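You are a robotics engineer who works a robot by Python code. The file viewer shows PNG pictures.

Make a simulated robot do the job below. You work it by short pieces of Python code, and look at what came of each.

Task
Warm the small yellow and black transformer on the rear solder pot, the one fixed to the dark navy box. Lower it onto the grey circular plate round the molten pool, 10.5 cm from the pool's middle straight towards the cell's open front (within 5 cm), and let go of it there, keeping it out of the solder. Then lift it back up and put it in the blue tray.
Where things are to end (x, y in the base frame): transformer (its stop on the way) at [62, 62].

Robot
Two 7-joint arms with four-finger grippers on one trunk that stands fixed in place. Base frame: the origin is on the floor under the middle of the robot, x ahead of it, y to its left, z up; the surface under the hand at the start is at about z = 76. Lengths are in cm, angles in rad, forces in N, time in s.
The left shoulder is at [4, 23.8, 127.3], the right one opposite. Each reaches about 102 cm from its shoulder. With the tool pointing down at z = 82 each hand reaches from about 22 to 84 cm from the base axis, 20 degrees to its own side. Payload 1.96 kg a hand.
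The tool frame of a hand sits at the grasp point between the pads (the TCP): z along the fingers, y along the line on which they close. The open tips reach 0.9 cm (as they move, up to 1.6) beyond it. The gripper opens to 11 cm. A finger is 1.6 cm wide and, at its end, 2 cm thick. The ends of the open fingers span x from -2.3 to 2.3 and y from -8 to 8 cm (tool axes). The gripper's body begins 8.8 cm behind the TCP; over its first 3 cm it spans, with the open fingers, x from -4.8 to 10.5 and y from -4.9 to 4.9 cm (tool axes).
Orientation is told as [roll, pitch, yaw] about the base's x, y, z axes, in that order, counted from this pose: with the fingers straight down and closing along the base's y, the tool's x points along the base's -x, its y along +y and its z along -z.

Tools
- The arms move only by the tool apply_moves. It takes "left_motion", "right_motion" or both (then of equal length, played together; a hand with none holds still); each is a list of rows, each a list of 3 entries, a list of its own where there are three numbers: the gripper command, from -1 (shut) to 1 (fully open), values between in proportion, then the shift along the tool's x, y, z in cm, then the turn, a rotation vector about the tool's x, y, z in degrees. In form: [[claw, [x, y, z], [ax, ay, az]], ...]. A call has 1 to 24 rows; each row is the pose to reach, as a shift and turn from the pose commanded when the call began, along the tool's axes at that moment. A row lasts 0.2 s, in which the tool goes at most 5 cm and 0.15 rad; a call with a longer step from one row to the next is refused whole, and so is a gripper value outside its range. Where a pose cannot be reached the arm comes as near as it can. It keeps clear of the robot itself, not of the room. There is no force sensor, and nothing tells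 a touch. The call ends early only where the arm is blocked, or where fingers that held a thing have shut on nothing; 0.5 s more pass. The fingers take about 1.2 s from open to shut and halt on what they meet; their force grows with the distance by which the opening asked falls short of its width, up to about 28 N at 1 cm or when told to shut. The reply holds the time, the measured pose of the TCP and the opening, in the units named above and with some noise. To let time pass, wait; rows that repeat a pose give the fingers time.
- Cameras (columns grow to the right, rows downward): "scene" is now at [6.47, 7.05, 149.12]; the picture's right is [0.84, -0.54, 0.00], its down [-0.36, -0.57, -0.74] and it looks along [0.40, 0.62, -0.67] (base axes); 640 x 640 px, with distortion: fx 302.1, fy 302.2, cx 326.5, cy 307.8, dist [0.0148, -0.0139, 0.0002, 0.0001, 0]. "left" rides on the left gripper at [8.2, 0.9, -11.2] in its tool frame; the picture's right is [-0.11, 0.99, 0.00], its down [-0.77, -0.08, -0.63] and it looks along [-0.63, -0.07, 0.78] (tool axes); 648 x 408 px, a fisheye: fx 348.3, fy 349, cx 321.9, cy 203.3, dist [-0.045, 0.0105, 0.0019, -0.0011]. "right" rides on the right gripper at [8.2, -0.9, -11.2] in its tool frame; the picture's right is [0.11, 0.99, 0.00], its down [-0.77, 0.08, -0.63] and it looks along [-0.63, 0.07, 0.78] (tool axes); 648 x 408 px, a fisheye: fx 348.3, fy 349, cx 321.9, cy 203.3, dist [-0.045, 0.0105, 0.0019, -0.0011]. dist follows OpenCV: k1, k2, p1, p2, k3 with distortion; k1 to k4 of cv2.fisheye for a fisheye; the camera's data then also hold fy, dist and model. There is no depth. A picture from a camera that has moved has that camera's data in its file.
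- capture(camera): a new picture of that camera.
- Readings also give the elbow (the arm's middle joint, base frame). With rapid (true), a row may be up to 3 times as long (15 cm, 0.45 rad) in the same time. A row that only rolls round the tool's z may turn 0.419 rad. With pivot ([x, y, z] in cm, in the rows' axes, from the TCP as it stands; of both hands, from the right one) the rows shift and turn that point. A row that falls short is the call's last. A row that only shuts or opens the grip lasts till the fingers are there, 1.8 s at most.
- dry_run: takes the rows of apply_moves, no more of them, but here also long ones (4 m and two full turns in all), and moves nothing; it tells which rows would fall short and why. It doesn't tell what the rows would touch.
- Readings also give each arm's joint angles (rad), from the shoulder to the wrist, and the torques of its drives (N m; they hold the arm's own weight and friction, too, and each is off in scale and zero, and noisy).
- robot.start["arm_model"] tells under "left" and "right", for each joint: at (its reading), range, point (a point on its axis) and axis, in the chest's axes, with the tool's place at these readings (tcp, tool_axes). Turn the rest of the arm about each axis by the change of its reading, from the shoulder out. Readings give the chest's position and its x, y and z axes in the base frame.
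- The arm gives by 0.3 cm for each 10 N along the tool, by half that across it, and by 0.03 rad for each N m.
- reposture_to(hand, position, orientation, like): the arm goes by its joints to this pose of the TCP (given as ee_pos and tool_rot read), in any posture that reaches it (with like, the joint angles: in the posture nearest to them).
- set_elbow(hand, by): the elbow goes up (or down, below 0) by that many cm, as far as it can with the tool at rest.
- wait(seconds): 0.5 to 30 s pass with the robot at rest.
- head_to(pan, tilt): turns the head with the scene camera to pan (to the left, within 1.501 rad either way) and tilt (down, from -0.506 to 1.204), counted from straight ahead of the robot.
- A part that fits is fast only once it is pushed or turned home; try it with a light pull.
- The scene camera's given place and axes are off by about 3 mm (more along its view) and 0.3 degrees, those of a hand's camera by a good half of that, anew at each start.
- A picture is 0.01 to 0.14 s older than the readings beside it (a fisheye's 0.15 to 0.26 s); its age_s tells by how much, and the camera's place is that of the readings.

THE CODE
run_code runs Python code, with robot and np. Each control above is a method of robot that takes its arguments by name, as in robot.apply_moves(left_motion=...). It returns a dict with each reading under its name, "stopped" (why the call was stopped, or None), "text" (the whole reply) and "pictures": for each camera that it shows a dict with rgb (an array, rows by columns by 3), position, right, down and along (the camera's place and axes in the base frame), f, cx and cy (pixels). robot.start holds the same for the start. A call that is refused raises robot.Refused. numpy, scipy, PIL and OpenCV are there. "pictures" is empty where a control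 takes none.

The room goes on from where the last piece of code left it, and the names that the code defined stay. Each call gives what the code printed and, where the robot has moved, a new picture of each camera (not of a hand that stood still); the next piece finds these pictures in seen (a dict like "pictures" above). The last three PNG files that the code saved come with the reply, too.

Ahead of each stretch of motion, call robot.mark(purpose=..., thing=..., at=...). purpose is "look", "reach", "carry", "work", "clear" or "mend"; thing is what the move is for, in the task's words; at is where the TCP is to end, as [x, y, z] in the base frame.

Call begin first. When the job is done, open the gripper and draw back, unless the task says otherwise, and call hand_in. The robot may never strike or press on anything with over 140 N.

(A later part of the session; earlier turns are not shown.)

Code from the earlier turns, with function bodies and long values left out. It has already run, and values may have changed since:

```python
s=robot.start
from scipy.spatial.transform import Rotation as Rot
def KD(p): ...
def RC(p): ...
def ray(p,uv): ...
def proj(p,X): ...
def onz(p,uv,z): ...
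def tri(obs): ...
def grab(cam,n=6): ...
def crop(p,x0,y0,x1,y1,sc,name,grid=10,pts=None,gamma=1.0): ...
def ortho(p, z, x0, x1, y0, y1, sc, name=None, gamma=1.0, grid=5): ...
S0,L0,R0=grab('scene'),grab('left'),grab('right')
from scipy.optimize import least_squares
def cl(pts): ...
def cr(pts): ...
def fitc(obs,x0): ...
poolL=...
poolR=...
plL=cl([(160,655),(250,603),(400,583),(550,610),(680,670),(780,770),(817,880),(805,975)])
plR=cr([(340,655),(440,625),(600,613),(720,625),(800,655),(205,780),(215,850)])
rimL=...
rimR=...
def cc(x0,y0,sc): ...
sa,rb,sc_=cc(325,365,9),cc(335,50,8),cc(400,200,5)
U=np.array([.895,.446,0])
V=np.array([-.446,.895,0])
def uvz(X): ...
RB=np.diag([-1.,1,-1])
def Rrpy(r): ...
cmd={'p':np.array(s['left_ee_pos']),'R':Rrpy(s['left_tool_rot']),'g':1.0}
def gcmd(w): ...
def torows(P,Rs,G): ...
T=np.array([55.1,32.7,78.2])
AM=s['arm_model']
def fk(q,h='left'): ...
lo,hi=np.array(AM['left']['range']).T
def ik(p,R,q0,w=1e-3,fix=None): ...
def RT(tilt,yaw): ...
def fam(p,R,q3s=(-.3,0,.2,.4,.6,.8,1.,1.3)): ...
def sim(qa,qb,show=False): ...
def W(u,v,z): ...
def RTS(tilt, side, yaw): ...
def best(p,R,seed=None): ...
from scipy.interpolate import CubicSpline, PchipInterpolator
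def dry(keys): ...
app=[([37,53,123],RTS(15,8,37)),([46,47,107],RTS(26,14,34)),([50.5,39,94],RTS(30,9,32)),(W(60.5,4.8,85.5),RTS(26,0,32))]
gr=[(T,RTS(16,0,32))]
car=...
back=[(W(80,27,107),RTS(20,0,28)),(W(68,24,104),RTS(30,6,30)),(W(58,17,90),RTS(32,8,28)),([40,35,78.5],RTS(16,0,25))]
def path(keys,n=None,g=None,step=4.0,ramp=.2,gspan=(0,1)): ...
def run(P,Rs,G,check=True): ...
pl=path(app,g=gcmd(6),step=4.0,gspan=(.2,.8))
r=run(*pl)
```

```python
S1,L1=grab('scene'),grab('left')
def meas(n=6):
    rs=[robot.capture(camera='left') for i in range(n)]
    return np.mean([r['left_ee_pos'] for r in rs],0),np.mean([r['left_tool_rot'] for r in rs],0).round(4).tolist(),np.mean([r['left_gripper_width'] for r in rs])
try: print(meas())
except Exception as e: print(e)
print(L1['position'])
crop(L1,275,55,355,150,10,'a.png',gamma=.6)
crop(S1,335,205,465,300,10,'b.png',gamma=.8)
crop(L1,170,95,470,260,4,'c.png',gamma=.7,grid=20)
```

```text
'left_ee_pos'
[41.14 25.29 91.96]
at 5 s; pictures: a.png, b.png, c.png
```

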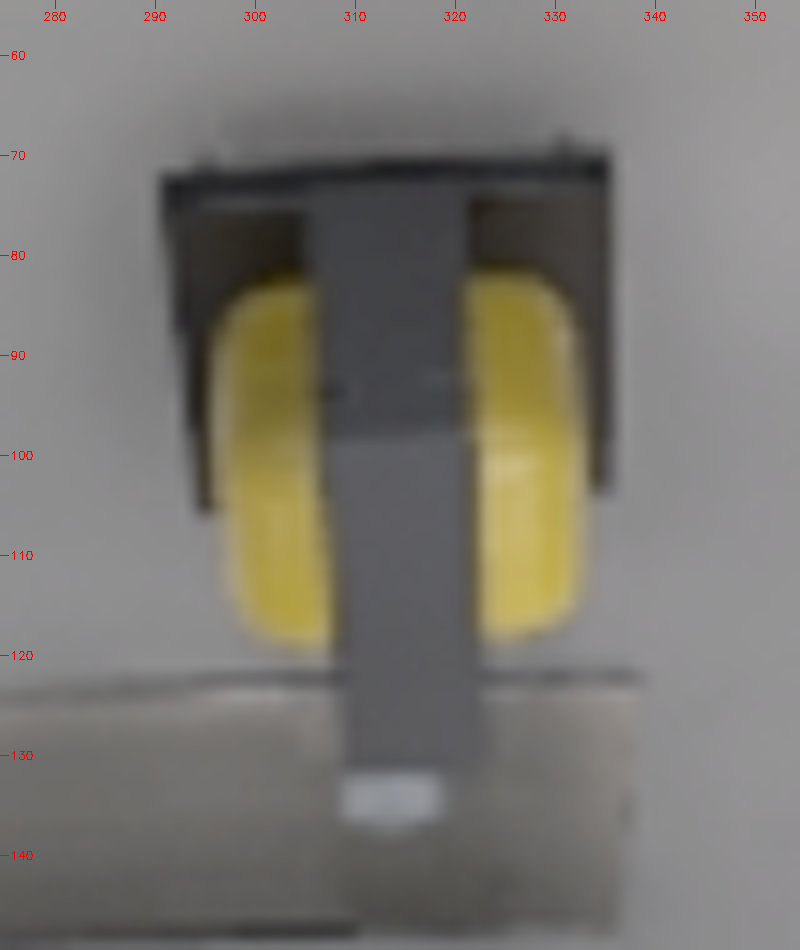

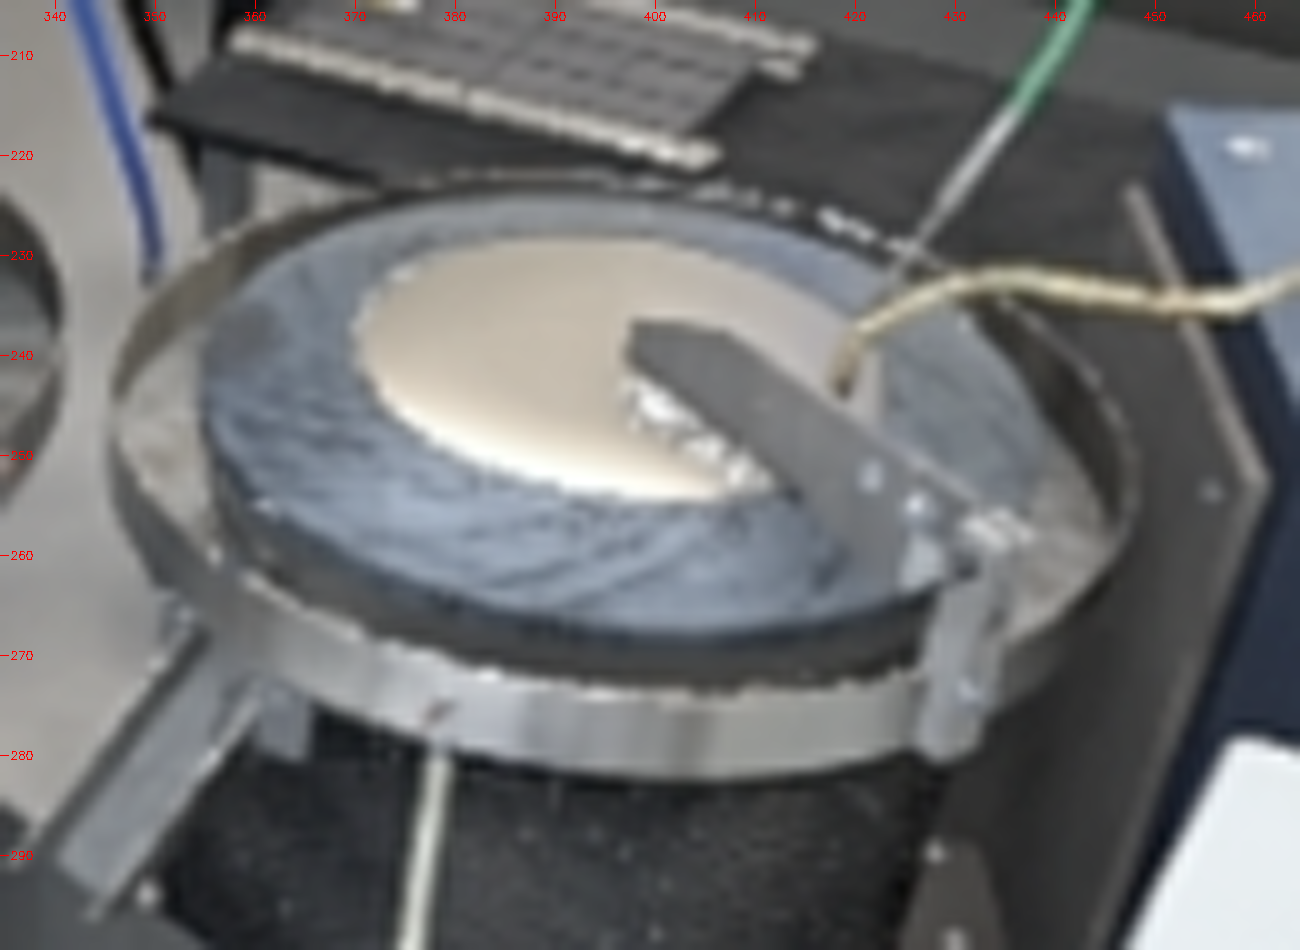

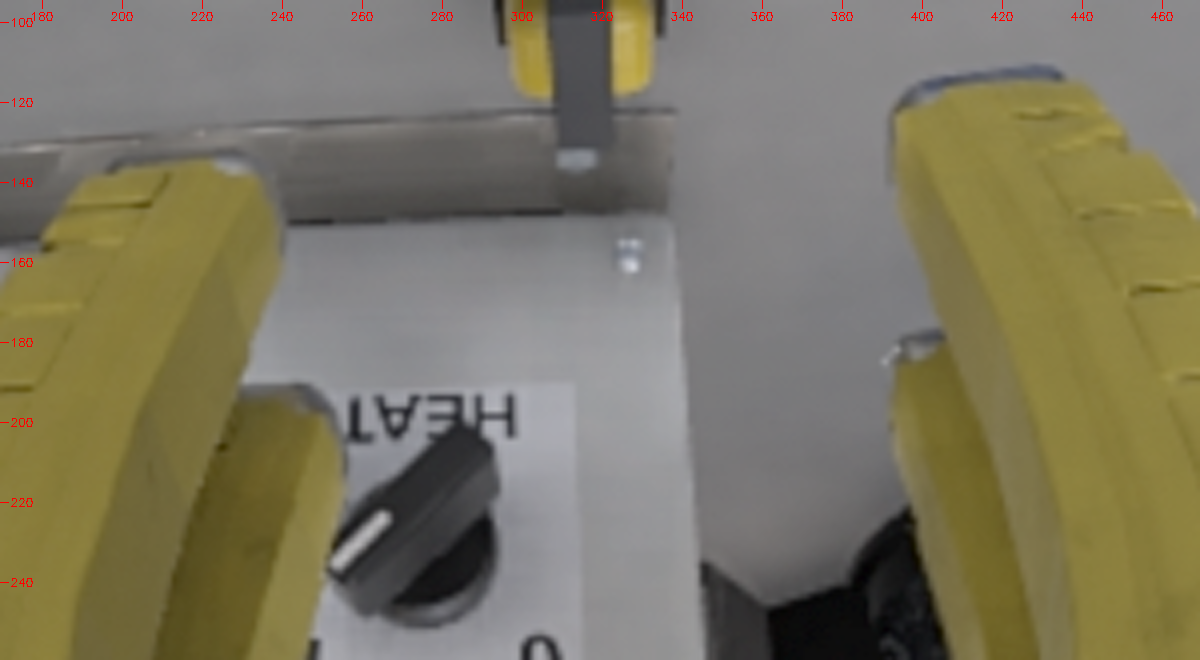

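```python
cs=cc(335,205,10)
poolS=[cs(*a) for a in [(356,335),(385,283),(470,247),(560,237),(660,247),(760,280),(385,410),(460,460),(560,491),(670,502),(750,496),(880,400)]]
plS=[cs(*a) for a in [(201,385),(225,310),(300,247),(420,204),(560,192),(700,210),(830,252),(975,345),(1030,440),(222,460),(300,540),(420,600),(560,630),(700,635),(830,620),(920,590)]]
rimS=[cs(*a) for a in [(112,420),(135,345),(230,235),(330,197),(560,173),(730,195),(860,228),(1060,340),(1137,470),(1100,580),(850,685),(700,695),(490,674),(340,628),(215,553)]]
def circ_res(p,uv,cx,cy,z,r):
    uv=np.array(uv);P=onz(p,uv,z);a=np.arctan2(P[:,1]-cy,P[:,0]-cx)
    C=lambda a:proj(p,np.c_[cx+r*np.cos(a),cy+r*np.sin(a),np.full(len(a),z)])
    A,B=C(a),C(a+1e-3);t=(B-A)/np.linalg.norm(B-A,axis=1)[:,None];d=uv-A
    return t[:,0]*d[:,1]-t[:,1]*d[:,0]
def adj(p,x):
    q=dict(p);R=RC(p)@Rot.from_rotvec(x[:3]).as_matrix();q['right'],q['down'],q['along']=R.T;q['position']=p['position']+RC(p)@x[3:6];return q
ca=cc(275,55,10)
# tie points
ties={'lamp':[('S0',sc_(246,741)),('R0',(303.7,204)),('L0',(137.9,123.8)),('L1',(276,298))],
 'trayFL':[('S0',sa(427,118)),('R0',rb(449,810)),('L0',(219.5,57)),('L1',(533,41.5))],
 'screwbox':[('S0',sc_(136,828)),('L1',(326.8,159.5)),('L0',(171,105.7))],
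 'wire':[('L0',cl([(398,480)])[0]),('R0',cr([(688,538)])[0])],
 'skim':[('L0',cl([(432,926)])[0]),('R0',cr([(526,853)])[0]),('S1',cs(630,321))],
 'coreFar':[('L1',ca(416,771)),('S0',(424.7,375.3)),('R0',(324.9,164)),('L0',(164,88.6))],
 'baseNL':[('L1',ca(611,160)),('S0',(415.3,386.3)),('R0',(335,149.2)),('L0',(172.2,73.3))],
 'baseNR':[('L1',ca(160,185)),('S0',(424.3,390.3)),('R0',(323,145.4)),('L0',(161.8,73.6))],
 'baseFL':[('L1',ca(613,494)),('L0',(172.5,85))],
 'dross':[('L0',(302.5,87)),('R0',(445.5,190.5)),('L1',(638.5,113)),('S1',(327,340.5))]}
PIC=dict(S0=S0,S1=S1,L0=L0,L1=L1,R0=R0)
names=list(ties)
def unpack(x):
    off=dict(S=x[0:6],L=x[6:12],R=x[12:18]);return {k:adj(p,off[k[0]]) for k,p in PIC.items()},x[18:26],x[26:].reshape(-1,3)
def f(x):
    C,q,X=unpack(x);r=[x[0:3]/.005,x[3:6]/.3,x[6:9]/.003,x[9:12]/.17,x[12:15]/.003,x[15:18]/.17]
    for n,P in zip(names,X):
        for k,uv in ties[n]: r.append((proj(C[k],P)-uv)/.7)
    for k,a,b,c in(('L0',poolL,plL,rimL),('R0',poolR,plR,rimR),('S1',poolS,plS,rimS)):
        r+=[circ_res(C[k],a,q[0],q[1],q[2],q[3])/.7,circ_res(C[k],b,q[0],q[1],q[4],q[5])/.7,circ_res(C[k],c,q[0],q[1],q[6],q[7])/.7]
    return np.concatenate(r)
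x0=np.r_[np.zeros(18),[71.5,66.2,100.5,8.2,99,13,98.7,16],np.concatenate([tri([(PIC[k],uv) for k,uv in ties[n]])[0] for n in names])]
o=least_squares(f,x0,x_scale='jac',loss='soft_l1');C,q,X=unpack(o.x)
print(np.std(o.fun),q);print([ (np.degrees(o.x[i:i+3]),o.x[i+3:i+6]) for i in (0,6,12)])
for n,P in zip(names,X): print(n,P,[ (proj(C[k],P)-uv).round(1).tolist() for k,uv in ties[n]])
```

```text
0.6457561959172389 [ 70.94  65.97 100.82   8.17  99.49  13.11  99.29  15.86]
[(array([-0.16,  0.4 ,  0.  ]), array([ 0.23,  0.  , -0.5 ])), (array([ 0.1 , -0.06, -0.1 ]), array([ 0.05, -0.1 ,  0.51])), (array([-0.12,  0.07,  0.09]), array([ 0.04,  0.05, -0.09]))]
lamp [61.9  32.72 87.81] [[-0.1, 0.2], [-0.1, -0.2], [0.4, 0.2], [-0.1, 0.1]]
trayFL [44.66 41.58 76.93] [[0.0, -0.0], [0.5, 0.2], [-0.5, 1.2], [0.0, -0.2]]
screwbox [60.45 36.08 77.72] [[-0.2, -0.2], [0.1, -0.1], [-0.8, 0.2]]
wire [57.14 57.42 98.37] [[0.0, -0.0], [-0.0, 0.1]]
skim [ 71.    65.72 102.27] [[-0.0, 0.1], [0.1, -0.1], [0.1, 0.1]]
coreFar [56.48 33.25 78.78] [[0.1, 0.1], [0.2, 0.5], [-0.1, 0.1], [0.1, -0.0]]
baseNL [53.32 33.06 76.47] [[0.1, 0.0], [0.1, -0.0], [-0.2, -0.2], [-0.1, 0.1]]
baseNR [54.48 30.7  76.56] [[0.0, -0.0], [0.5, 0.1], [0.1, 0.3], [0.0, -0.1]]
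baseFL [55.77 34.37 76.66] [[-0.0, 0.0], [0.2, -0.1]]
dross [41.5  60.75 75.69] [[-0.1, -0.2], [0.6, -0.0], [-0.4, 0.4], [-0.8, 1.2]]
at 5 s; pictures: none, as the robot has not moved
```

```python
offL=o.x[6:12].copy();offS=o.x[0:6].copy();offR=o.x[12:18].copy();pot=q.copy()
A1=C['L1']
for nm,P in(('adj',A1),('raw',L1)):
    print(nm)
    print(' core top',[uvz(onz(P,ca(*a),78.8)) for a in [(320,438),(474,430),(346,773),(487,769)]])
    print(' base top',[uvz(onz(P,ca(*a),76.65)) for a in [(161,196),(612,170),(197,516),(613,494)]])
    print(' pins',[uvz(onz(P,ca(*a),76.0)) for a in [(207,155),(563,133)]])
    print(' winding top',[uvz(onz(P,ca(*a),78.25)) for a in [(222,540),(586,530),(300,648),(500,641),(300,465),(500,455)]])
    print(' flange',[uvz(onz(P,a,76)) for a in [(338,122),(240,126)]])
def cam2tool(p):
    # tool pose from the camera's pose
    Rc=np.array([[-0.11,0.99,0.0],[-0.77,-0.08,-0.63],[-0.63,-0.07,0.78]]).T
    return None
Rt0=Rrpy(s['left_tool_rot']);Rct=Rt0.T@RC(L0);pct=Rt0.T@(L0['position']-np.array(s['left_ee_pos']))
Rt1=Rrpy(r['left_tool_rot']);print(pct,Rt1.T@(L1['position']-np.array(r['left_ee_pos'])))
def toolcam(p):
    q=dict(p);q['position']=pct;q['right'],q['down'],q['along']=Rct.T;return q
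def onplane(p,uv,n,d):
    v=ray(p,uv);n=np.array(n,float);return p['position']+v*(d-n@p['position'])/(n@v)
TC=toolcam(L1)
pts=[proj(TC,[x,y,z]) for x in(-2.3,-.7,.7,2.3) for y in(-3,3) for z in(0,1.)]
crop(L1,170,95,470,408,3,'a.png',gamma=.7,grid=20,pts=pts)
Rr=Rrpy(s['right_tool_rot']);pr=np.array(s['right_ee_pos'])
pts=[proj(C['S1'],pr+Rr@np.array([x,y,z])) for x in(-2.3,-.7,.7,2.3) for y,z in((5.5,.9),(8,.3))]
crop(S1,465,200,625,350,7,'b.png',pts=pts)
```

```text
adj
 core top [array([62.33,  4.08, 78.8 ]), array([62.31,  4.91, 78.8 ]), array([65.34,  4.14, 78.8 ]), array([65.35,  4.99, 78.8 ])]
 base top [array([62.47,  3.18, 76.65]), array([62.37,  5.79, 76.65]), array([65.34,  3.22, 76.65]), array([65.26,  5.89, 76.65])]
 pins [array([62.74,  3.43, 76.  ]), array([62.66,  5.55, 76.  ])]
 winding top [array([63.77,  3.48, 78.25]), array([63.79,  5.58, 78.25]), array([64.79,  3.89, 78.25]), array([64.79,  5.09, 78.25]), array([63.14,  3.95, 78.25]), array([63.11,  5.08, 78.25])]
 flange [array([67.95,  6.18, 76.  ]), array([67.88, -0.88, 76.  ])]
raw
 core top [array([62.29,  4.04, 78.8 ]), array([62.27,  4.88, 78.8 ]), array([65.39,  4.1 , 78.8 ]), array([65.4 ,  4.97, 78.8 ])]
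 base top [array([62.38,  3.12, 76.65]), array([62.29,  5.79, 76.65]), array([65.33,  3.17, 76.65]), array([65.25,  5.89, 76.65])]
 pins [array([62.66,  3.38, 76.  ]), array([62.57,  5.55, 76.  ])]
 winding top [array([63.75,  3.42, 78.25]), array([63.78,  5.58, 78.25]), array([64.81,  3.84, 78.25]), array([64.81,  5.07, 78.25]), array([63.11,  3.9 , 78.25]), array([63.09,  5.06, 78.25])]
 flange [array([67.99,  6.19, 76.  ]), array([67.9 , -1.02, 76.  ])]
[  8.18   0.86 -11.19] [  8.19   1.02 -11.2 ]
at 5 s; pictures: a.png, b.png
```

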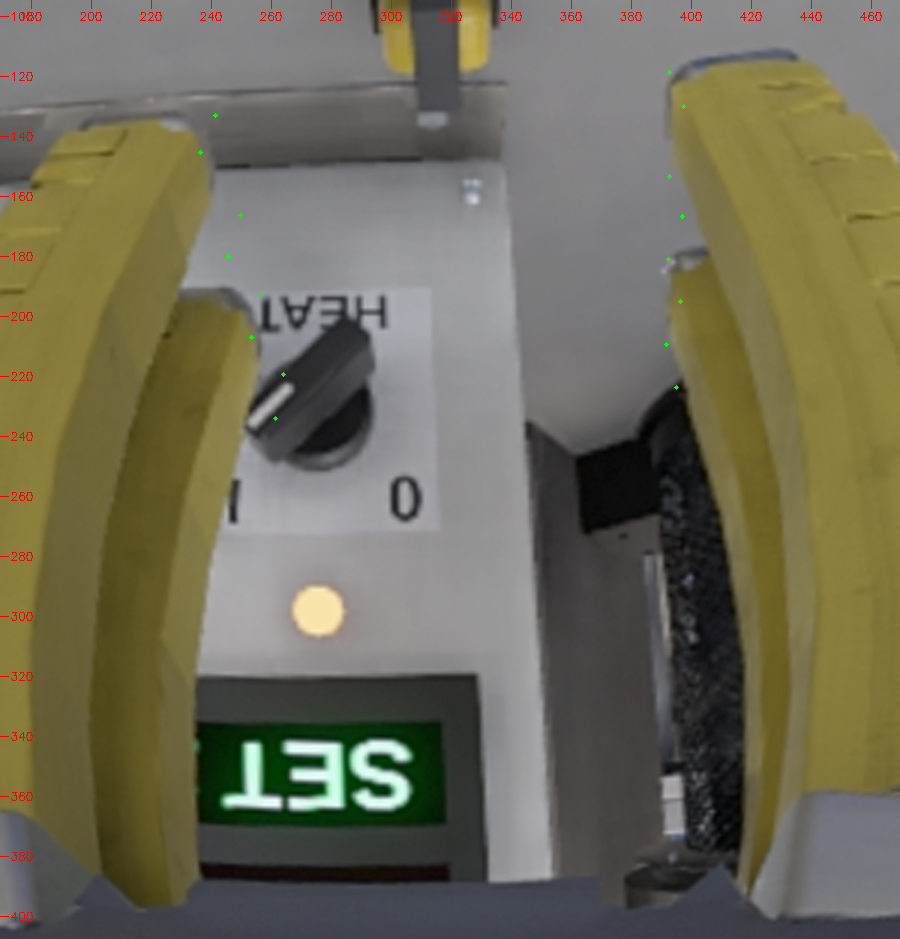

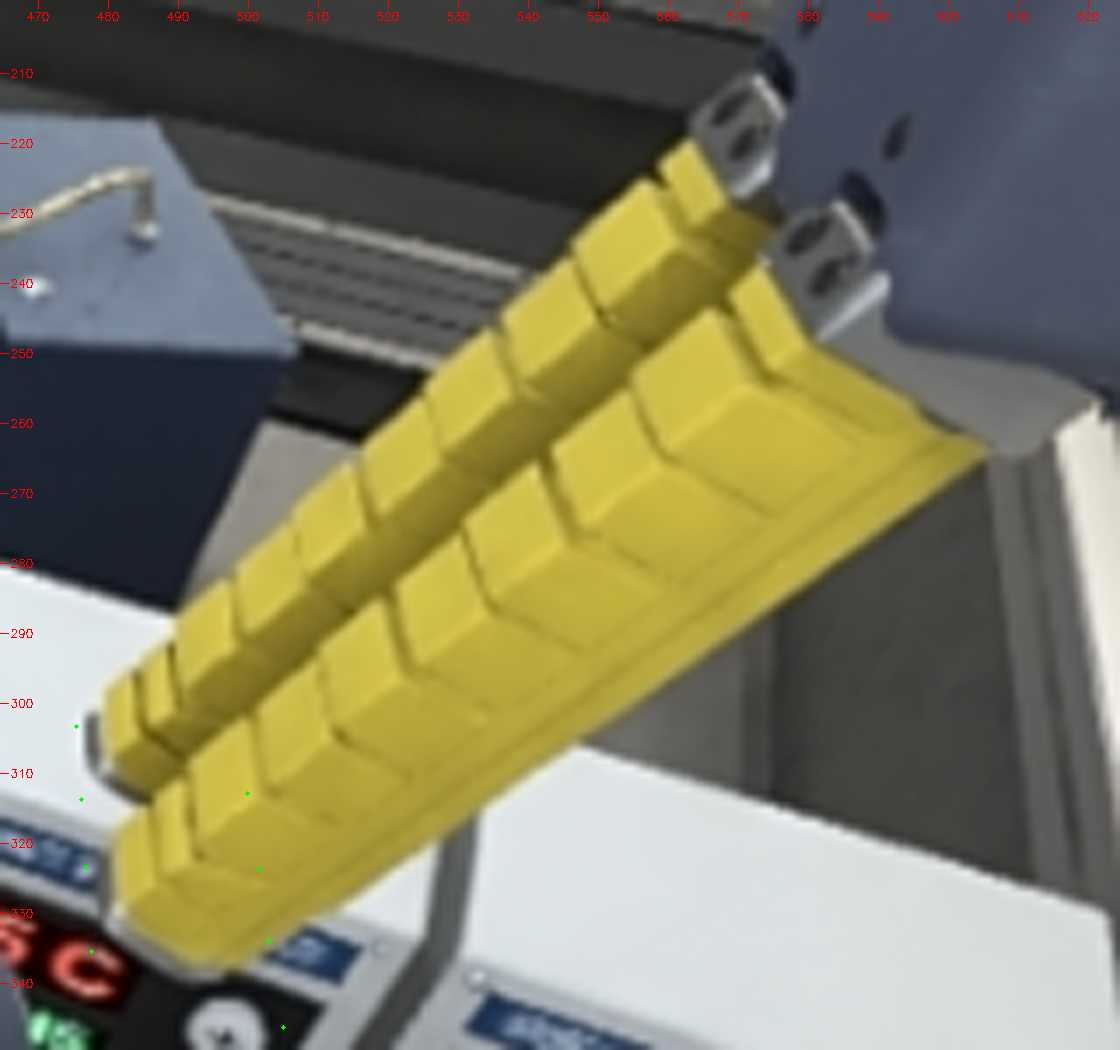

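```python
Rt0=Rot.from_matrix(np.array(AM['left']['tool_axes']).T).as_matrix();Rct=Rot.from_matrix(Rt0.T@RC(L0)).as_matrix();pct=Rt0.T@(L0['position']-np.array([24.08,54.38,137.66]));print(pct)
def toolpose(p):
    R=Rot.from_matrix(RC(p)@Rct.T).as_matrix();return p['position']-R@pct,R
print([robot.capture(camera='left')['pictures']['left']['position'] for i in range(3)])
P_,R_=toolpose(L1);print(P_,Rot.from_matrix(R_@RB).as_euler('xyz').round(4).tolist(),fk(r['left_joint angles'])[0])
for nm,TC in(('raw',toolcam(L1)),('adj',adj(toolcam(L1),offL))):
    print(nm,[onplane(TC,uv,[1,0,0],2.3) for uv in[(434,110.5),(397,117),(393,124),(198,133.5),(230,132),(235,139)]])
    print('  open',[onplane(TC,uv,[1,0,0],2.3) for uv in[(512,120),(477,118.5),(126,160),(160,150.5)]])
cmd['p']=(P_+np.array(r['left_ee_pos']))/2
YAW=27.7
Tg=W(63.82,4.52,78.0);Rg=RTS(10,0,YAW)
car=[(W(62.5,5,83),RTS(18,0,28)),(W(62.5,14,94),RTS(30,8,30)),(W(68,24,104),RTS(30,6,29)),(W(79,27,107),RTS(25,0,27)),([61.5,61.3,102.2],RTS(25,0,26.5))]
back=[(W(80,27,107),RTS(25,0,27)),(W(68,24,104),RTS(30,6,29)),(W(58,17,90),RTS(30,8,28)),([41,35.5,81],RTS(14,0,25)),([41,35.5,78.3],RTS(10,0,25))]
print(Tg,dry([(W(63.3,4.52,81.5),RTS(15,0,28.5)),(Tg,Rg)]+car+back))
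```

```text
[  8.2    0.86 -11.16]
[array([41.14, 25.29, 91.96]), array([41.14, 25.29, 91.96]), array([41.14, 25.29, 91.96])]
[51.95 31.04 85.44] [-0.0027, -0.4467, 0.5611] [51.9  31.03 85.47]
raw [array([2.3 , 4.85, 1.57]), array([2.3 , 3.18, 1.11]), array([2.3 , 2.92, 0.52]), array([ 2.3 , -5.12,  1.59]), array([ 2.3 , -3.55,  1.25]), array([ 2.3 , -3.17,  0.55])]
  open [array([2.3 , 8.06, 0.53]), array([2.3 , 6.46, 0.7 ]), array([ 2.3 , -8.31,  0.23]), array([ 2.3 , -6.61,  0.55])]
adj [array([2.3 , 4.71, 1.57]), array([2.3 , 3.11, 1.12]), array([2.3 , 2.85, 0.55]), array([ 2.3 , -4.88,  1.55]), array([ 2.3 , -3.37,  1.23]), array([ 2.3 , -3.01,  0.56])]
  open [array([2.3 , 7.8 , 0.58]), array([2.3 , 6.26, 0.74]), array([ 2.3 , -7.94,  0.23]), array([ 2.3 , -6.31,  0.55])]
[55.1  32.51 78.  ] every row is in reach
at 5 s; pictures: scene
```

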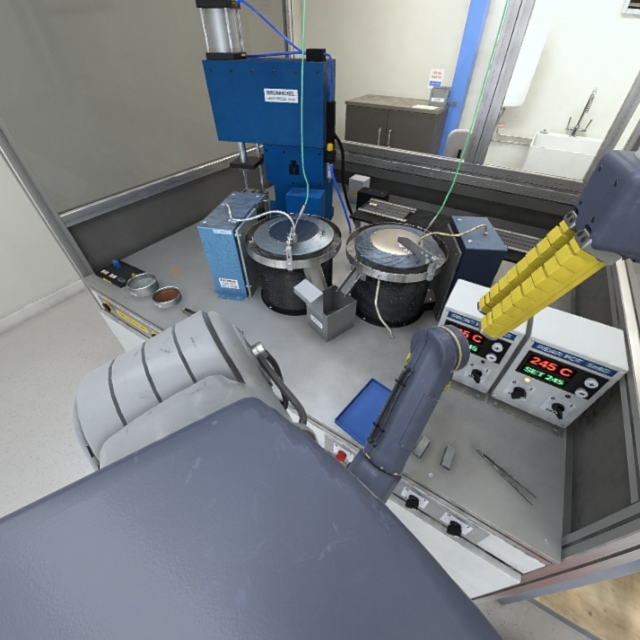

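```python
cmd['p']=np.array([51.95,31.1,85.47]);cmd['R']=Rrpy([-0.001,-0.451,0.560])
Tg=W(63.79,4.52,78.15)
robot.mark(purpose='reach',thing='transformer',at=[float(x) for x in Tg])
r=run(*path([(W(63.0,4.52,81.5),RTS(15,0,28.7)),(Tg,Rg)],n=7,g=gcmd(4.6),ramp=.3,gspan=(0,.6)))
L2=grab('left');P_,R_=toolpose(L2);print(uvz(P_),Rot.from_matrix(R_@RB).as_euler('xyz').round(4).tolist())
crop(L2,215,105,435,245,5,'a.png',gamma=.6)
```

```text
stopped None | cmd [55.08 32.5  78.15] [0.0, -0.175, 0.483]
clock: 7.0
left_ee_pos: [55.04, 32.65, 78.2]
left_tool_rot: [0.003, -0.174, 0.479]
left_gripper_width: 4.76
left_joint angles: [0.342, -0.103, 0.302, 1.787, 1.951, 2.449, 2.304]
left_joint torques: [22.61, 1.53, -2.33, 6.53, -0.01, 0.03, 0.06]
left_elbow: [21.84, 20.27, 86.79]
left joints allow a turn about the tool's z of: [6.283, -0.349]
head pan, tilt: [1.005, 0.738]
[63.76  4.65 78.33] [0.0016, -0.1749, 0.4787]
at 7 s; pictures: scene, left, a.png
```

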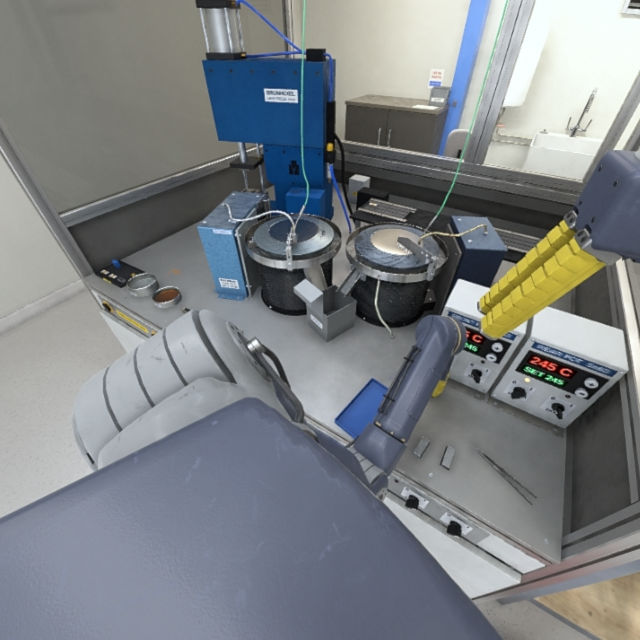

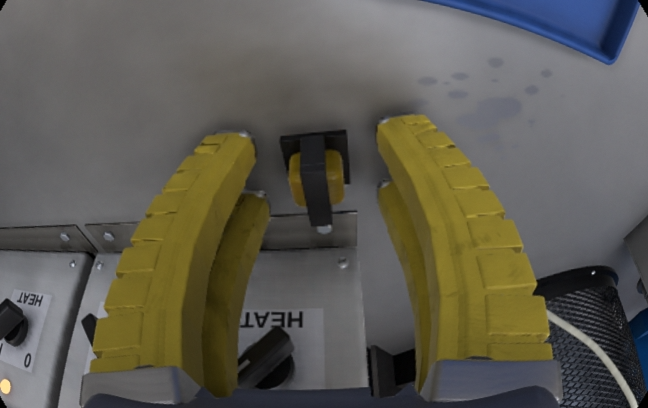

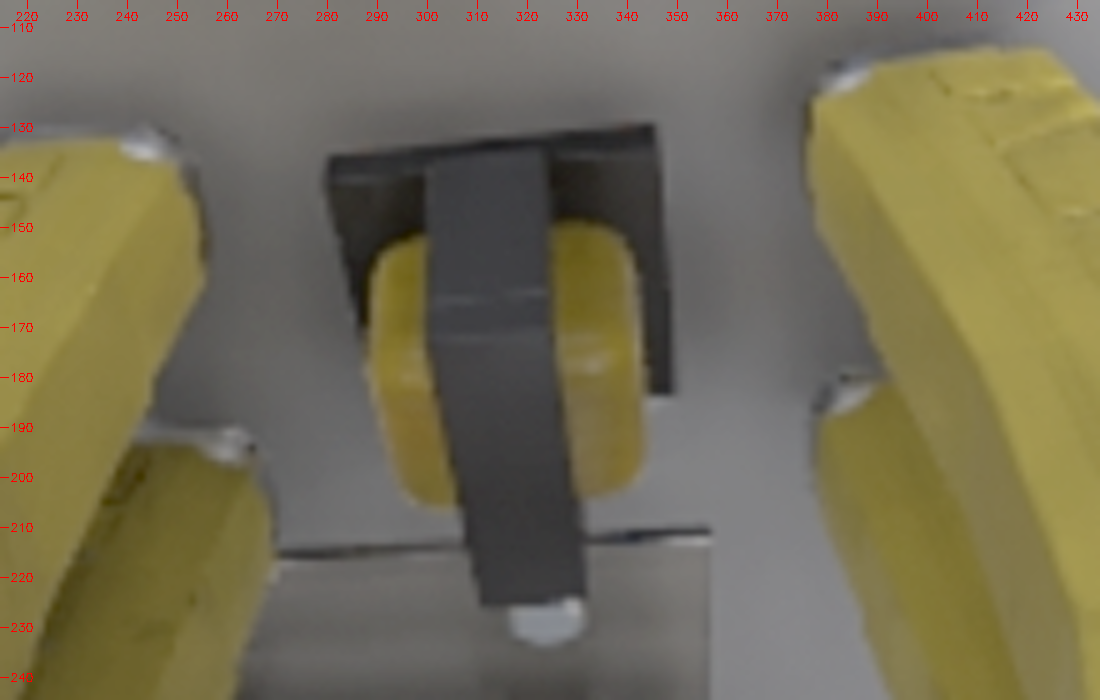

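```python
cb=cc(215,105,5);A2=adj(L2,offL)
pairs={'baseNR':(ca(161,207),cb(328,186)),'baseNL':(ca(612,182),cb(657,153)),'baseNRb':(ca(160,175),cb(328,157)),'baseNLb':(ca(610,148),cb(654,124)),'baseFL':(ca(613,494),cb(676,394)),'coreFR':(ca(346,773),cb(480,605)),'coreFL':(ca(487,769),cb(588,597)),'coreNR':(ca(320,438),cb(430,338)),'coreNL':(ca(474,430),cb(554,328))}
for k,(a,b) in pairs.items():
    X_,e=tri([(A1,a),(A2,b)]);print(k,uvz(X_),e,R_.T@(X_-P_))
print([uvz(onz(A2,pairs[k][1],78.8)) for k in('coreFR','coreFL','coreNR','coreNL')])
print([uvz(onz(A2,pairs[k][1],76.7)) for k in('baseNR','baseNL','baseFL')])
```

```text
baseNR [62.41  3.18 76.83] [0.02, 0.02] [ 1.61 -1.45  1.23]
baseNL [62.51  5.78 76.62] [0.02, 0.02] [1.51 1.15 1.47]
baseNRb [62.19  3.2  76.76] [0.0, 0.0] [ 1.84 -1.43  1.26]
baseNLb [62.21  5.76 76.65] [0.02, 0.02] [1.8  1.13 1.38]
baseFL [64.4   5.79 77.44] [0.02, 0.02] [-0.5   1.13  0.99]
coreFR [64.51  4.15 79.43] [0.01, 0.01] [-0.93 -0.51 -0.96]
coreFL [64.66  4.97 79.31] [0.01, 0.01] [-1.07  0.31 -0.81]
coreNR [62.01  4.09 79.09] [0.0, 0.0] [ 1.59 -0.53 -1.06]
coreNL [62.19  4.9  78.9 ] [0.01, 0.01] [ 1.44  0.28 -0.84]
[array([65.32,  4.06, 78.8 ]), array([65.31,  4.94, 78.8 ]), array([62.28,  4.05, 78.8 ]), array([62.28,  4.91, 78.8 ])]
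[array([62.52,  3.14, 76.7 ]), array([62.46,  5.75, 76.7 ]), array([65.18,  5.82, 76.7 ])]
at 7 s; pictures: none, as the robot has not moved
```

```python
robot.mark(purpose='reach',thing='transformer',at=[float(x) for x in Tg])
r=run([cmd['p']],[cmd['R']],[-1.0],check=False)
L3=grab('left');P3,R3=toolpose(L3);print(uvz(P3),Rot.from_matrix(R3@RB).as_euler('xyz').round(4).tolist())
crop(L3,235,105,415,245,6,'a.png',gamma=.6)
```

```text
stopped None | cmd [55.08 32.5  78.15] [0.0, -0.175, 0.483]
clock: 8.2
left_ee_pos: [55.03, 32.69, 78.4]
left_tool_rot: [0.0, -0.174, 0.478]
left_gripper_width: 1.1
left_joint angles: [0.344, -0.101, 0.3, 1.791, 1.944, 2.461, 2.295]
left_joint torques: [20.36, 0.85, -1.32, 4.72, -0.08, -0.12, -0.04]
left_elbow: [21.72, 20.44, 86.51]
left joints allow a turn about the tool's z of: [6.283, -0.349]
head pan, tilt: [1.005, 0.738]
[63.97  4.78 78.47] [0.0008, -0.1747, 0.4776]
at 8 s; pictures: scene, left, a.png
```

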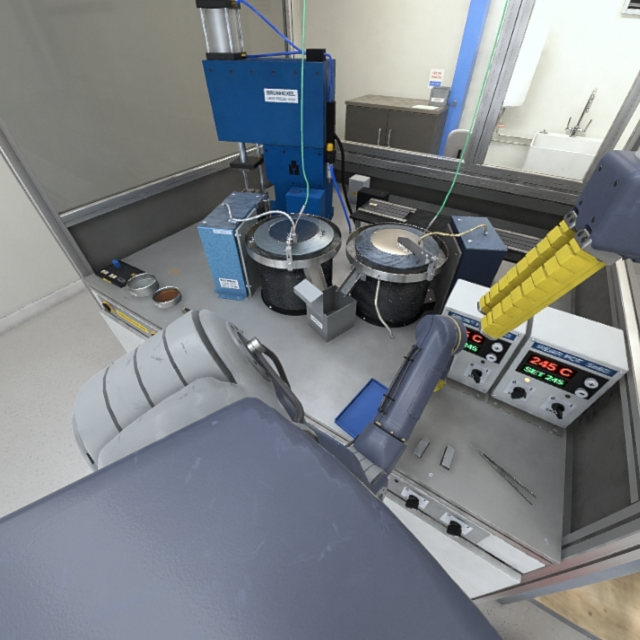

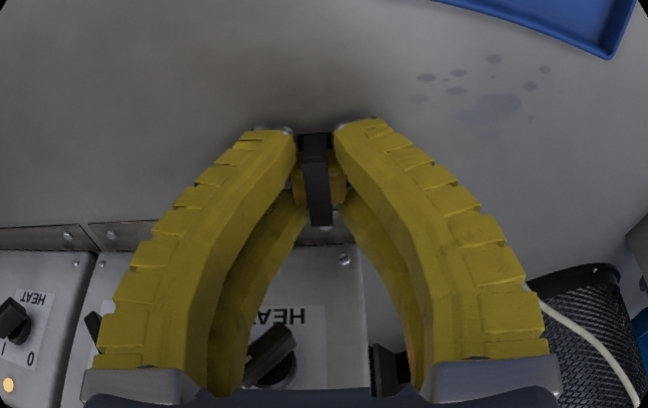

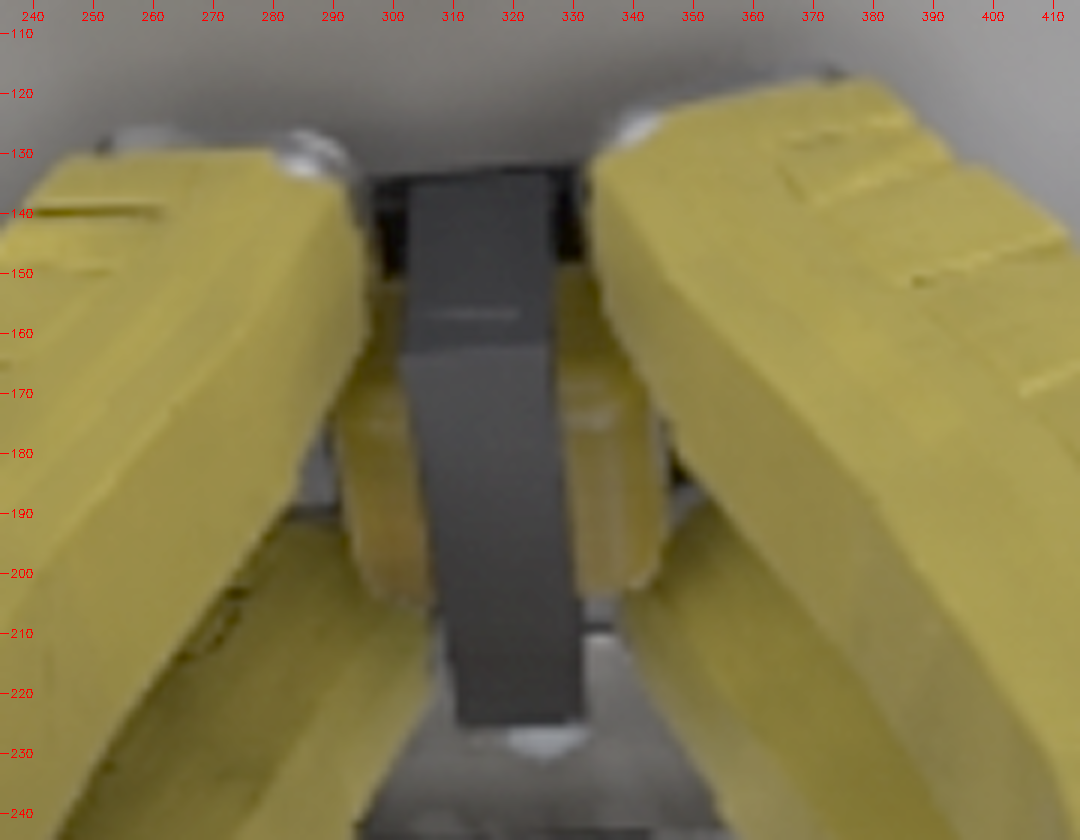

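```python
print(uvz([pot[0],pot[1],0]))
car=[(W(62.8,4.9,82.5),RTS(16,0,28)),(W(62.5,14,94),RTS(29,7,29)),(W(68,24,103.5),RTS(29,4,28)),(W(77,27.3,105),RTS(25,0,26.5))]
pl=path(car,step=3.4);print(len(pl[0]))
robot.mark(purpose='carry',thing='transformer',at=[float(x) for x in pl[0][-1]])
r=run(*pl)
L4=grab('left');S4=grab('scene');P4,R4=toolpose(L4);print(uvz(P4),Rot.from_matrix(R4@RB).as_euler('xyz').round(4).tolist())
crop(L4,235,105,415,245,6,'a.png',gamma=.6)
crop(L4,90,30,560,330,3,'b.png',gamma=.7,grid=20)
crop(S4,320,195,450,300,9,'c.png',gamma=.8)
```

```text
[92.91 27.4   0.  ]
17
stopped None | cmd [ 56.74  58.78 105.  ] [0.0, -0.436, 0.463]
clock: 12.0
left_ee_pos: [56.58, 58.91, 105.06]
left_tool_rot: [0.0, -0.439, 0.458]
left_gripper_width: 0.84
left_joint angles: [1.065, -0.021, 1.009, 1.833, 1.445, 2.485, 1.295]
left_joint torques: [29.91, 4.91, -8.46, 2.14, 0.44, 0.09, 0.03]
left_elbow: [43.63, 26.02, 107.55]
left joints allow a turn about the tool's z of: [4.363, -1.745]
head pan, tilt: [1.005, 0.738]
[ 76.92  27.52 105.16] [0.0007, -0.4409, 0.4596]
at 12 s; pictures: scene, left, a.png, b.png, c.png
```

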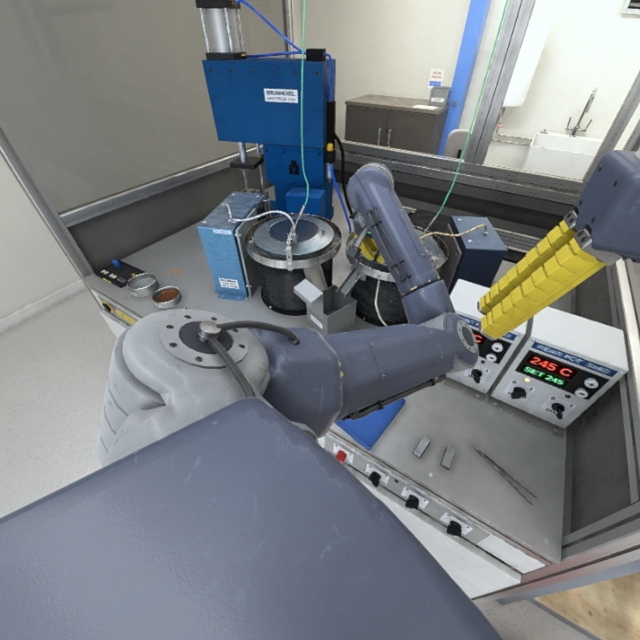

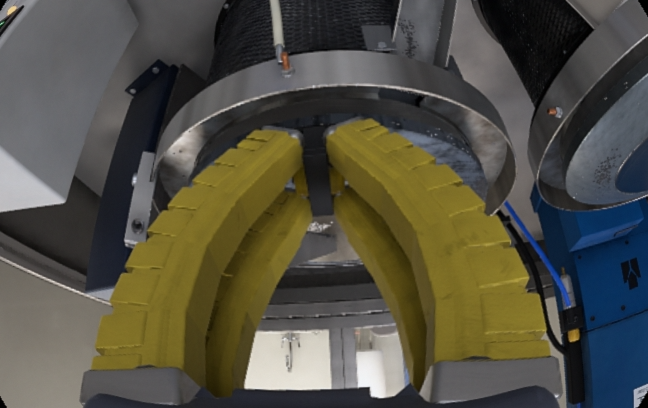

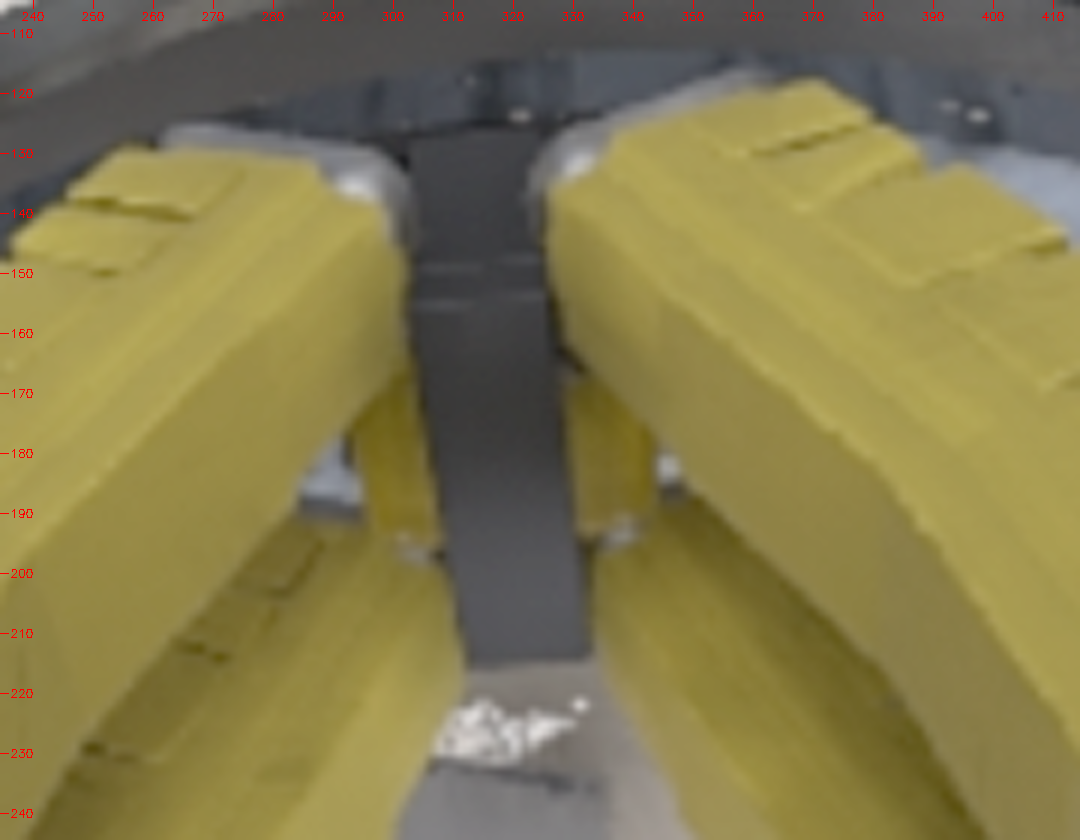

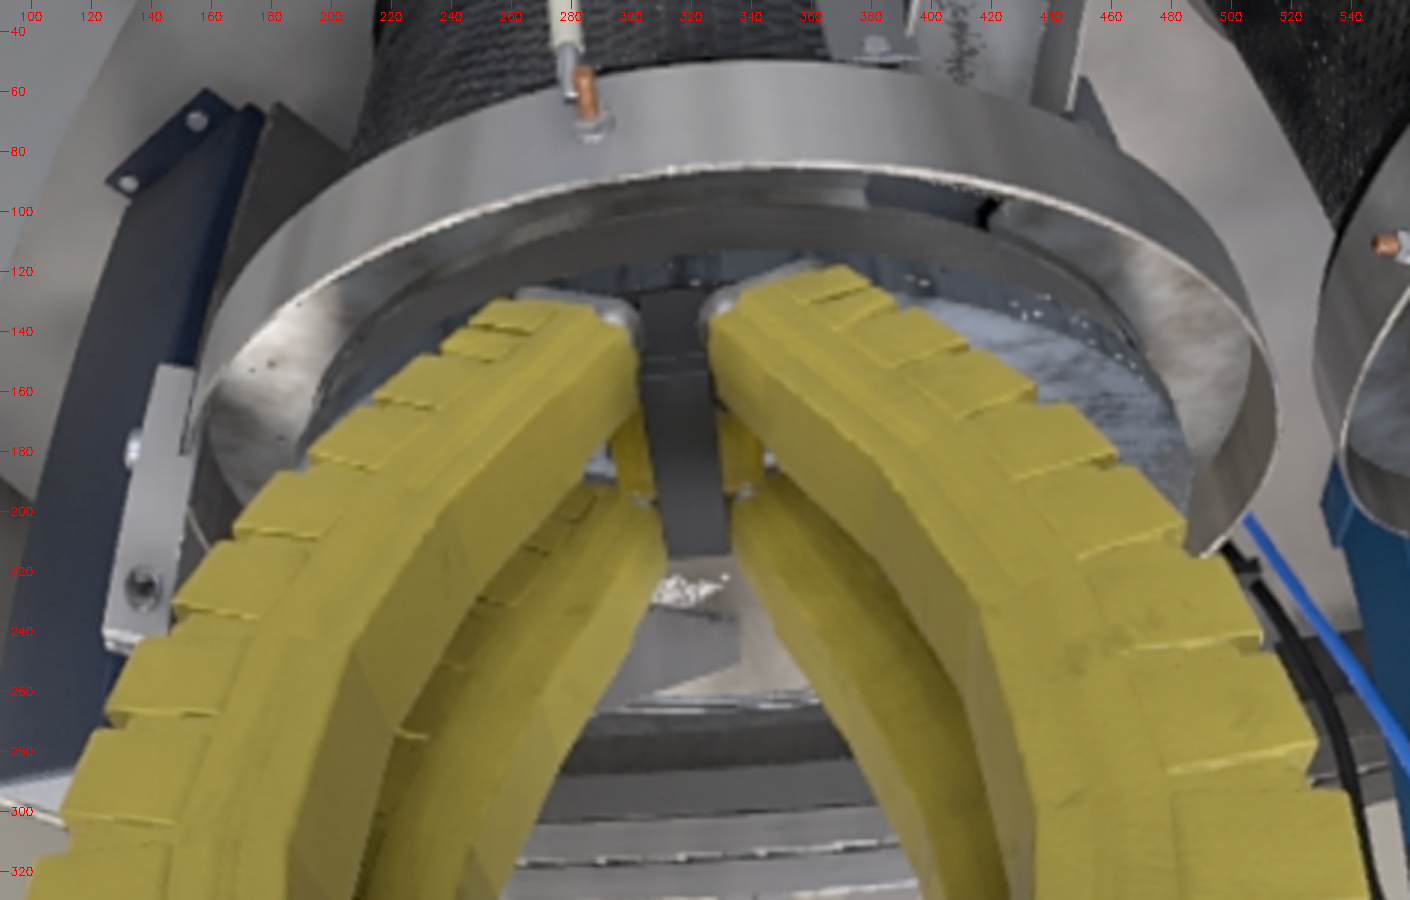

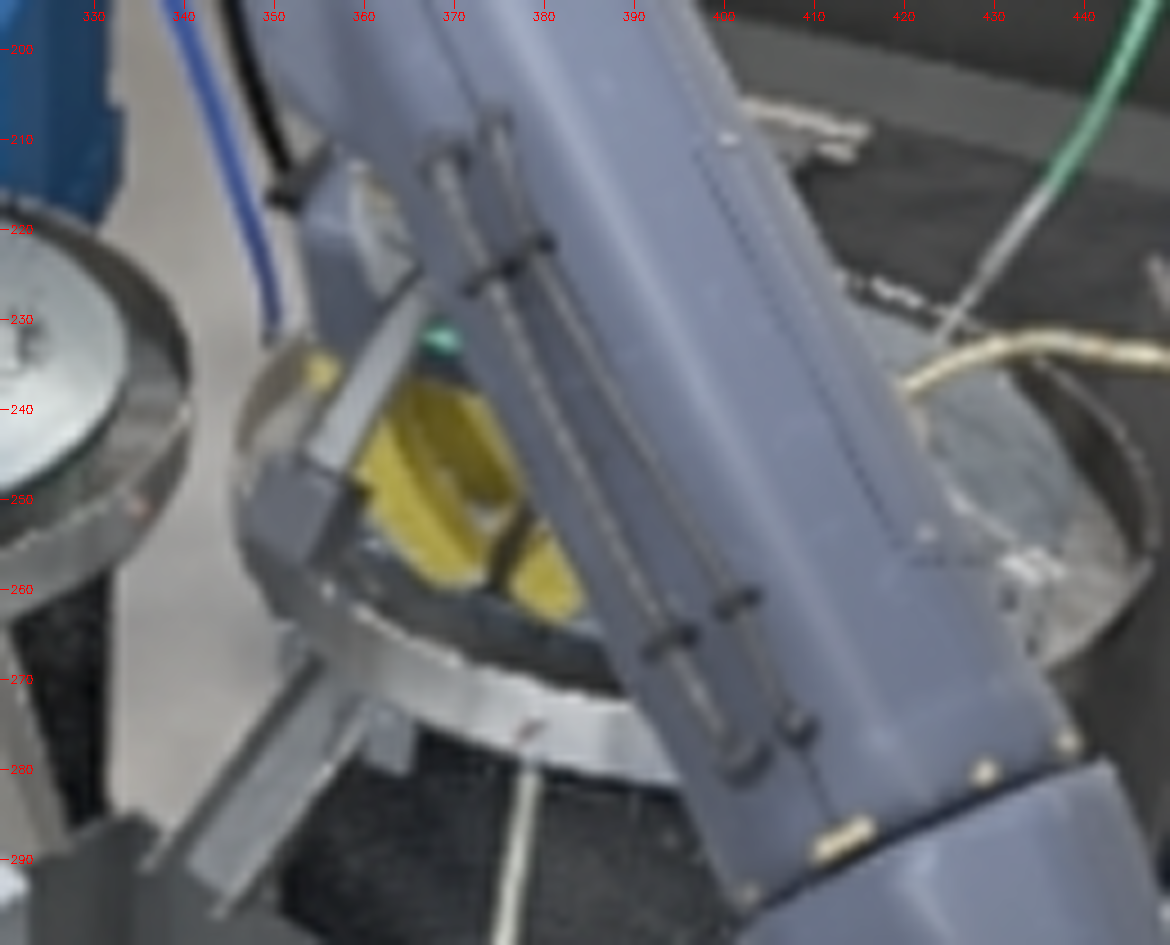

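```python
c4=cc(90,30,3)
top4=[c4(*a) for a in [(900,296),(980,312),(1060,340),(1130,380),(1168,420),(1190,480)]]
bot4=[c4(*a) for a in [(550,275),(640,257),(740,249),(850,253),(950,268),(1040,295),(1110,335),(440,322),(350,388)]]
rim4=[c4(*a) for a in [(198,410),(240,343),(330,277),(440,226),(560,188),(680,168),(780,163),(900,169),(1000,187),(1100,222),(1200,282),(1260,350),(1279,420),(1262,490),(1220,545)]]
pool4=[c4(*a) for a in [(660,697),(730,694),(800,689)]]
PIC['L4']=L4
ties['wire']+= [('L4',c4(592,130))]
ties['skim']+= [('L4',c4(740,657))]
circs={'pool':[('L0',poolL),('R0',poolR),('S1',poolS),('L4',pool4)],
 'top':[('L4',top4),('S1',plS[1:8])],
 'bot':[('L4',bot4),('S1',plS[10:]),('L0',plL[:5]),('R0',plR[:5])],
 'rim':[('L0',rimL),('R0',rimR),('S1',rimS),('L4',rim4)]}
def unpack(x):
    off=dict(S=x[0:6],L=x[6:12],R=x[12:18]);return {k:adj(p,off[k[0]]) for k,p in PIC.items()},x[18:28],x[28:].reshape(-1,3)
def f(x):
    C,q,X=unpack(x);r=[x[0:3]/.005,x[3:6]/.3,x[6:9]/.003,x[9:12]/.17,x[12:15]/.003,x[15:18]/.17]
    for n,P in zip(names,X):
        for k,uv in ties[n]: r.append((proj(C[k],P)-uv)/(1.2 if k in('L1','L4') else .7))
    for i,(n,l) in enumerate(circs.items()):
        for k,a in l: r.append(circ_res(C[k],a,q[0],q[1],q[2+2*i],q[3+2*i])/(1.2 if k=='L4' else .7))
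    return np.concatenate(r)
x0=np.r_[np.zeros(18),[71,66,100.5,8.2,100.3,13,99.4,13,99.2,16],X.ravel()]
o=least_squares(f,x0,x_scale='jac',loss='soft_l1');C,q,X=unpack(o.x)
print(np.std(o.fun),q,uvz([q[0],q[1],0]));print([ (np.degrees(o.x[i:i+3]),o.x[i+3:i+6]) for i in (0,6,12)])
for i,(n,l) in enumerate(circs.items()):
    for k,a in l: print(n,k,circ_res(C[k],a,q[0],q[1],q[2+2*i],q[3+2*i]).round(1))
for n,P in zip(names,X): print(n,P,[ (proj(C[k],P)-uv).round(1).tolist() for k,uv in ties[n]])
offL=o.x[6:12].copy()
crop(L4,280,115,355,225,9,'a.png',gamma=.5)
```

```text
0.801530910587517 [ 70.89  66.07 100.91   8.18  99.86  12.95  98.8   12.82  99.4   15.81] [92.91 27.51  0.  ]
[(array([-0.08,  0.37, -0.11]), array([ 0.21,  0.12, -0.59])), (array([ 0.15, -0.  , -0.19]), array([ 0.05, -0.01,  0.45])), (array([-0.18,  0.11, -0.  ]), array([ 0.04,  0.04, -0.1 ]))]
pool L0 [ 1.3 -0.3 -0.1 -0.1  0.1  0.4 -0.2 -0.4 -0.3 -0.2  0.1  0.1]
pool R0 [ 0.1 -0.1 -0.1 -0.1 -0.4  0.3  0.2 -0.  -0.1 -0.3 -0.4]
pool S1 [ 0.1  0.3  0.  -0.2 -0.5 -0.9  0.2  0.2  0.1  0.2  0.3 -0.2]
pool L4 [1.9 0.7 1.1]
top L4 [ 0.9  0.3 -0.4 -0.6 -0.7  1. ]
top S1 [-0.1 -0.   0.4  0.5  0.2 -0.3 -0.8]
bot L4 [ 2.7  2.3  1.6  0.8  0.8  1.2  0.8  0.8 -1. ]
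bot S1 [-0.3 -0.4 -1.  -1.5 -1.4 -1.2]
bot L0 [ 0.3 -0.6 -1.6 -2.  -1.5]
bot R0 [-0.7 -1.1 -2.1 -1.5 -0.2]
rim L0 [ 0.6  0.2 -0.3 -0.1  0.8  0.3  0.2  0.4 -0.1  0.3  0.1  0.  -0.   0.1]
rim R0 [ 1.1  0.6 -0.2  0.2  0.5  0.2  0.4 -0.5  0.4 -0.1 -0.4 -0.8]
rim S1 [ 0.5 -1.4 -0.1 -0.1 -0.1 -0.3  0.   0.4  1.2  1.4  0.2  0.1  0.4  0.5  0.1]
rim L4 [-0.6  0.6 -0.5 -1.  -0.3 -0.  -0.1  0.  -0.1 -1.  -1.7 -1.2 -0.3  0.8  1. ]
lamp [61.88 32.75 87.91] [[-0.0, 0.1], [-0.2, -0.1], [0.3, 0.0], [0.0, 0.2]]
trayFL [44.62 41.59 76.97] [[-0.0, -0.1], [0.5, 0.0], [-0.4, 0.9], [0.0, -0.5]]
screwbox [60.49 36.14 77.73] [[-0.2, -0.2], [0.2, -0.4], [-0.7, 0.2]]
wire [57.19 57.62 98.41] [[0.6, 0.4], [-0.1, 0.6], [-0.5, -0.6]]
skim [ 70.95  65.85 102.33] [[0.2, 0.2], [0.2, 0.0], [-0.0, 0.0], [-0.4, -0.1]]
coreFar [56.49 33.28 78.85] [[0.3, 0.1], [0.2, 0.4], [-0.2, 0.1], [0.1, -0.1]]
baseNL [53.33 33.09 76.5 ] [[0.4, 0.0], [0.2, -0.1], [-0.3, -0.2], [-0.0, -0.0]]
baseNR [54.51 30.72 76.6 ] [[0.2, -0.1], [0.5, 0.0], [-0.0, 0.2], [0.0, -0.2]]
baseFL [55.83 34.41 76.69] [[-0.1, 0.1], [0.2, -0.1]]
dross [41.52 60.78 75.73] [[-0.2, -0.1], [0.4, 0.1], [-1.0, 0.8], [-0.6, 1.1]]
at 12 s; pictures: a.png
```

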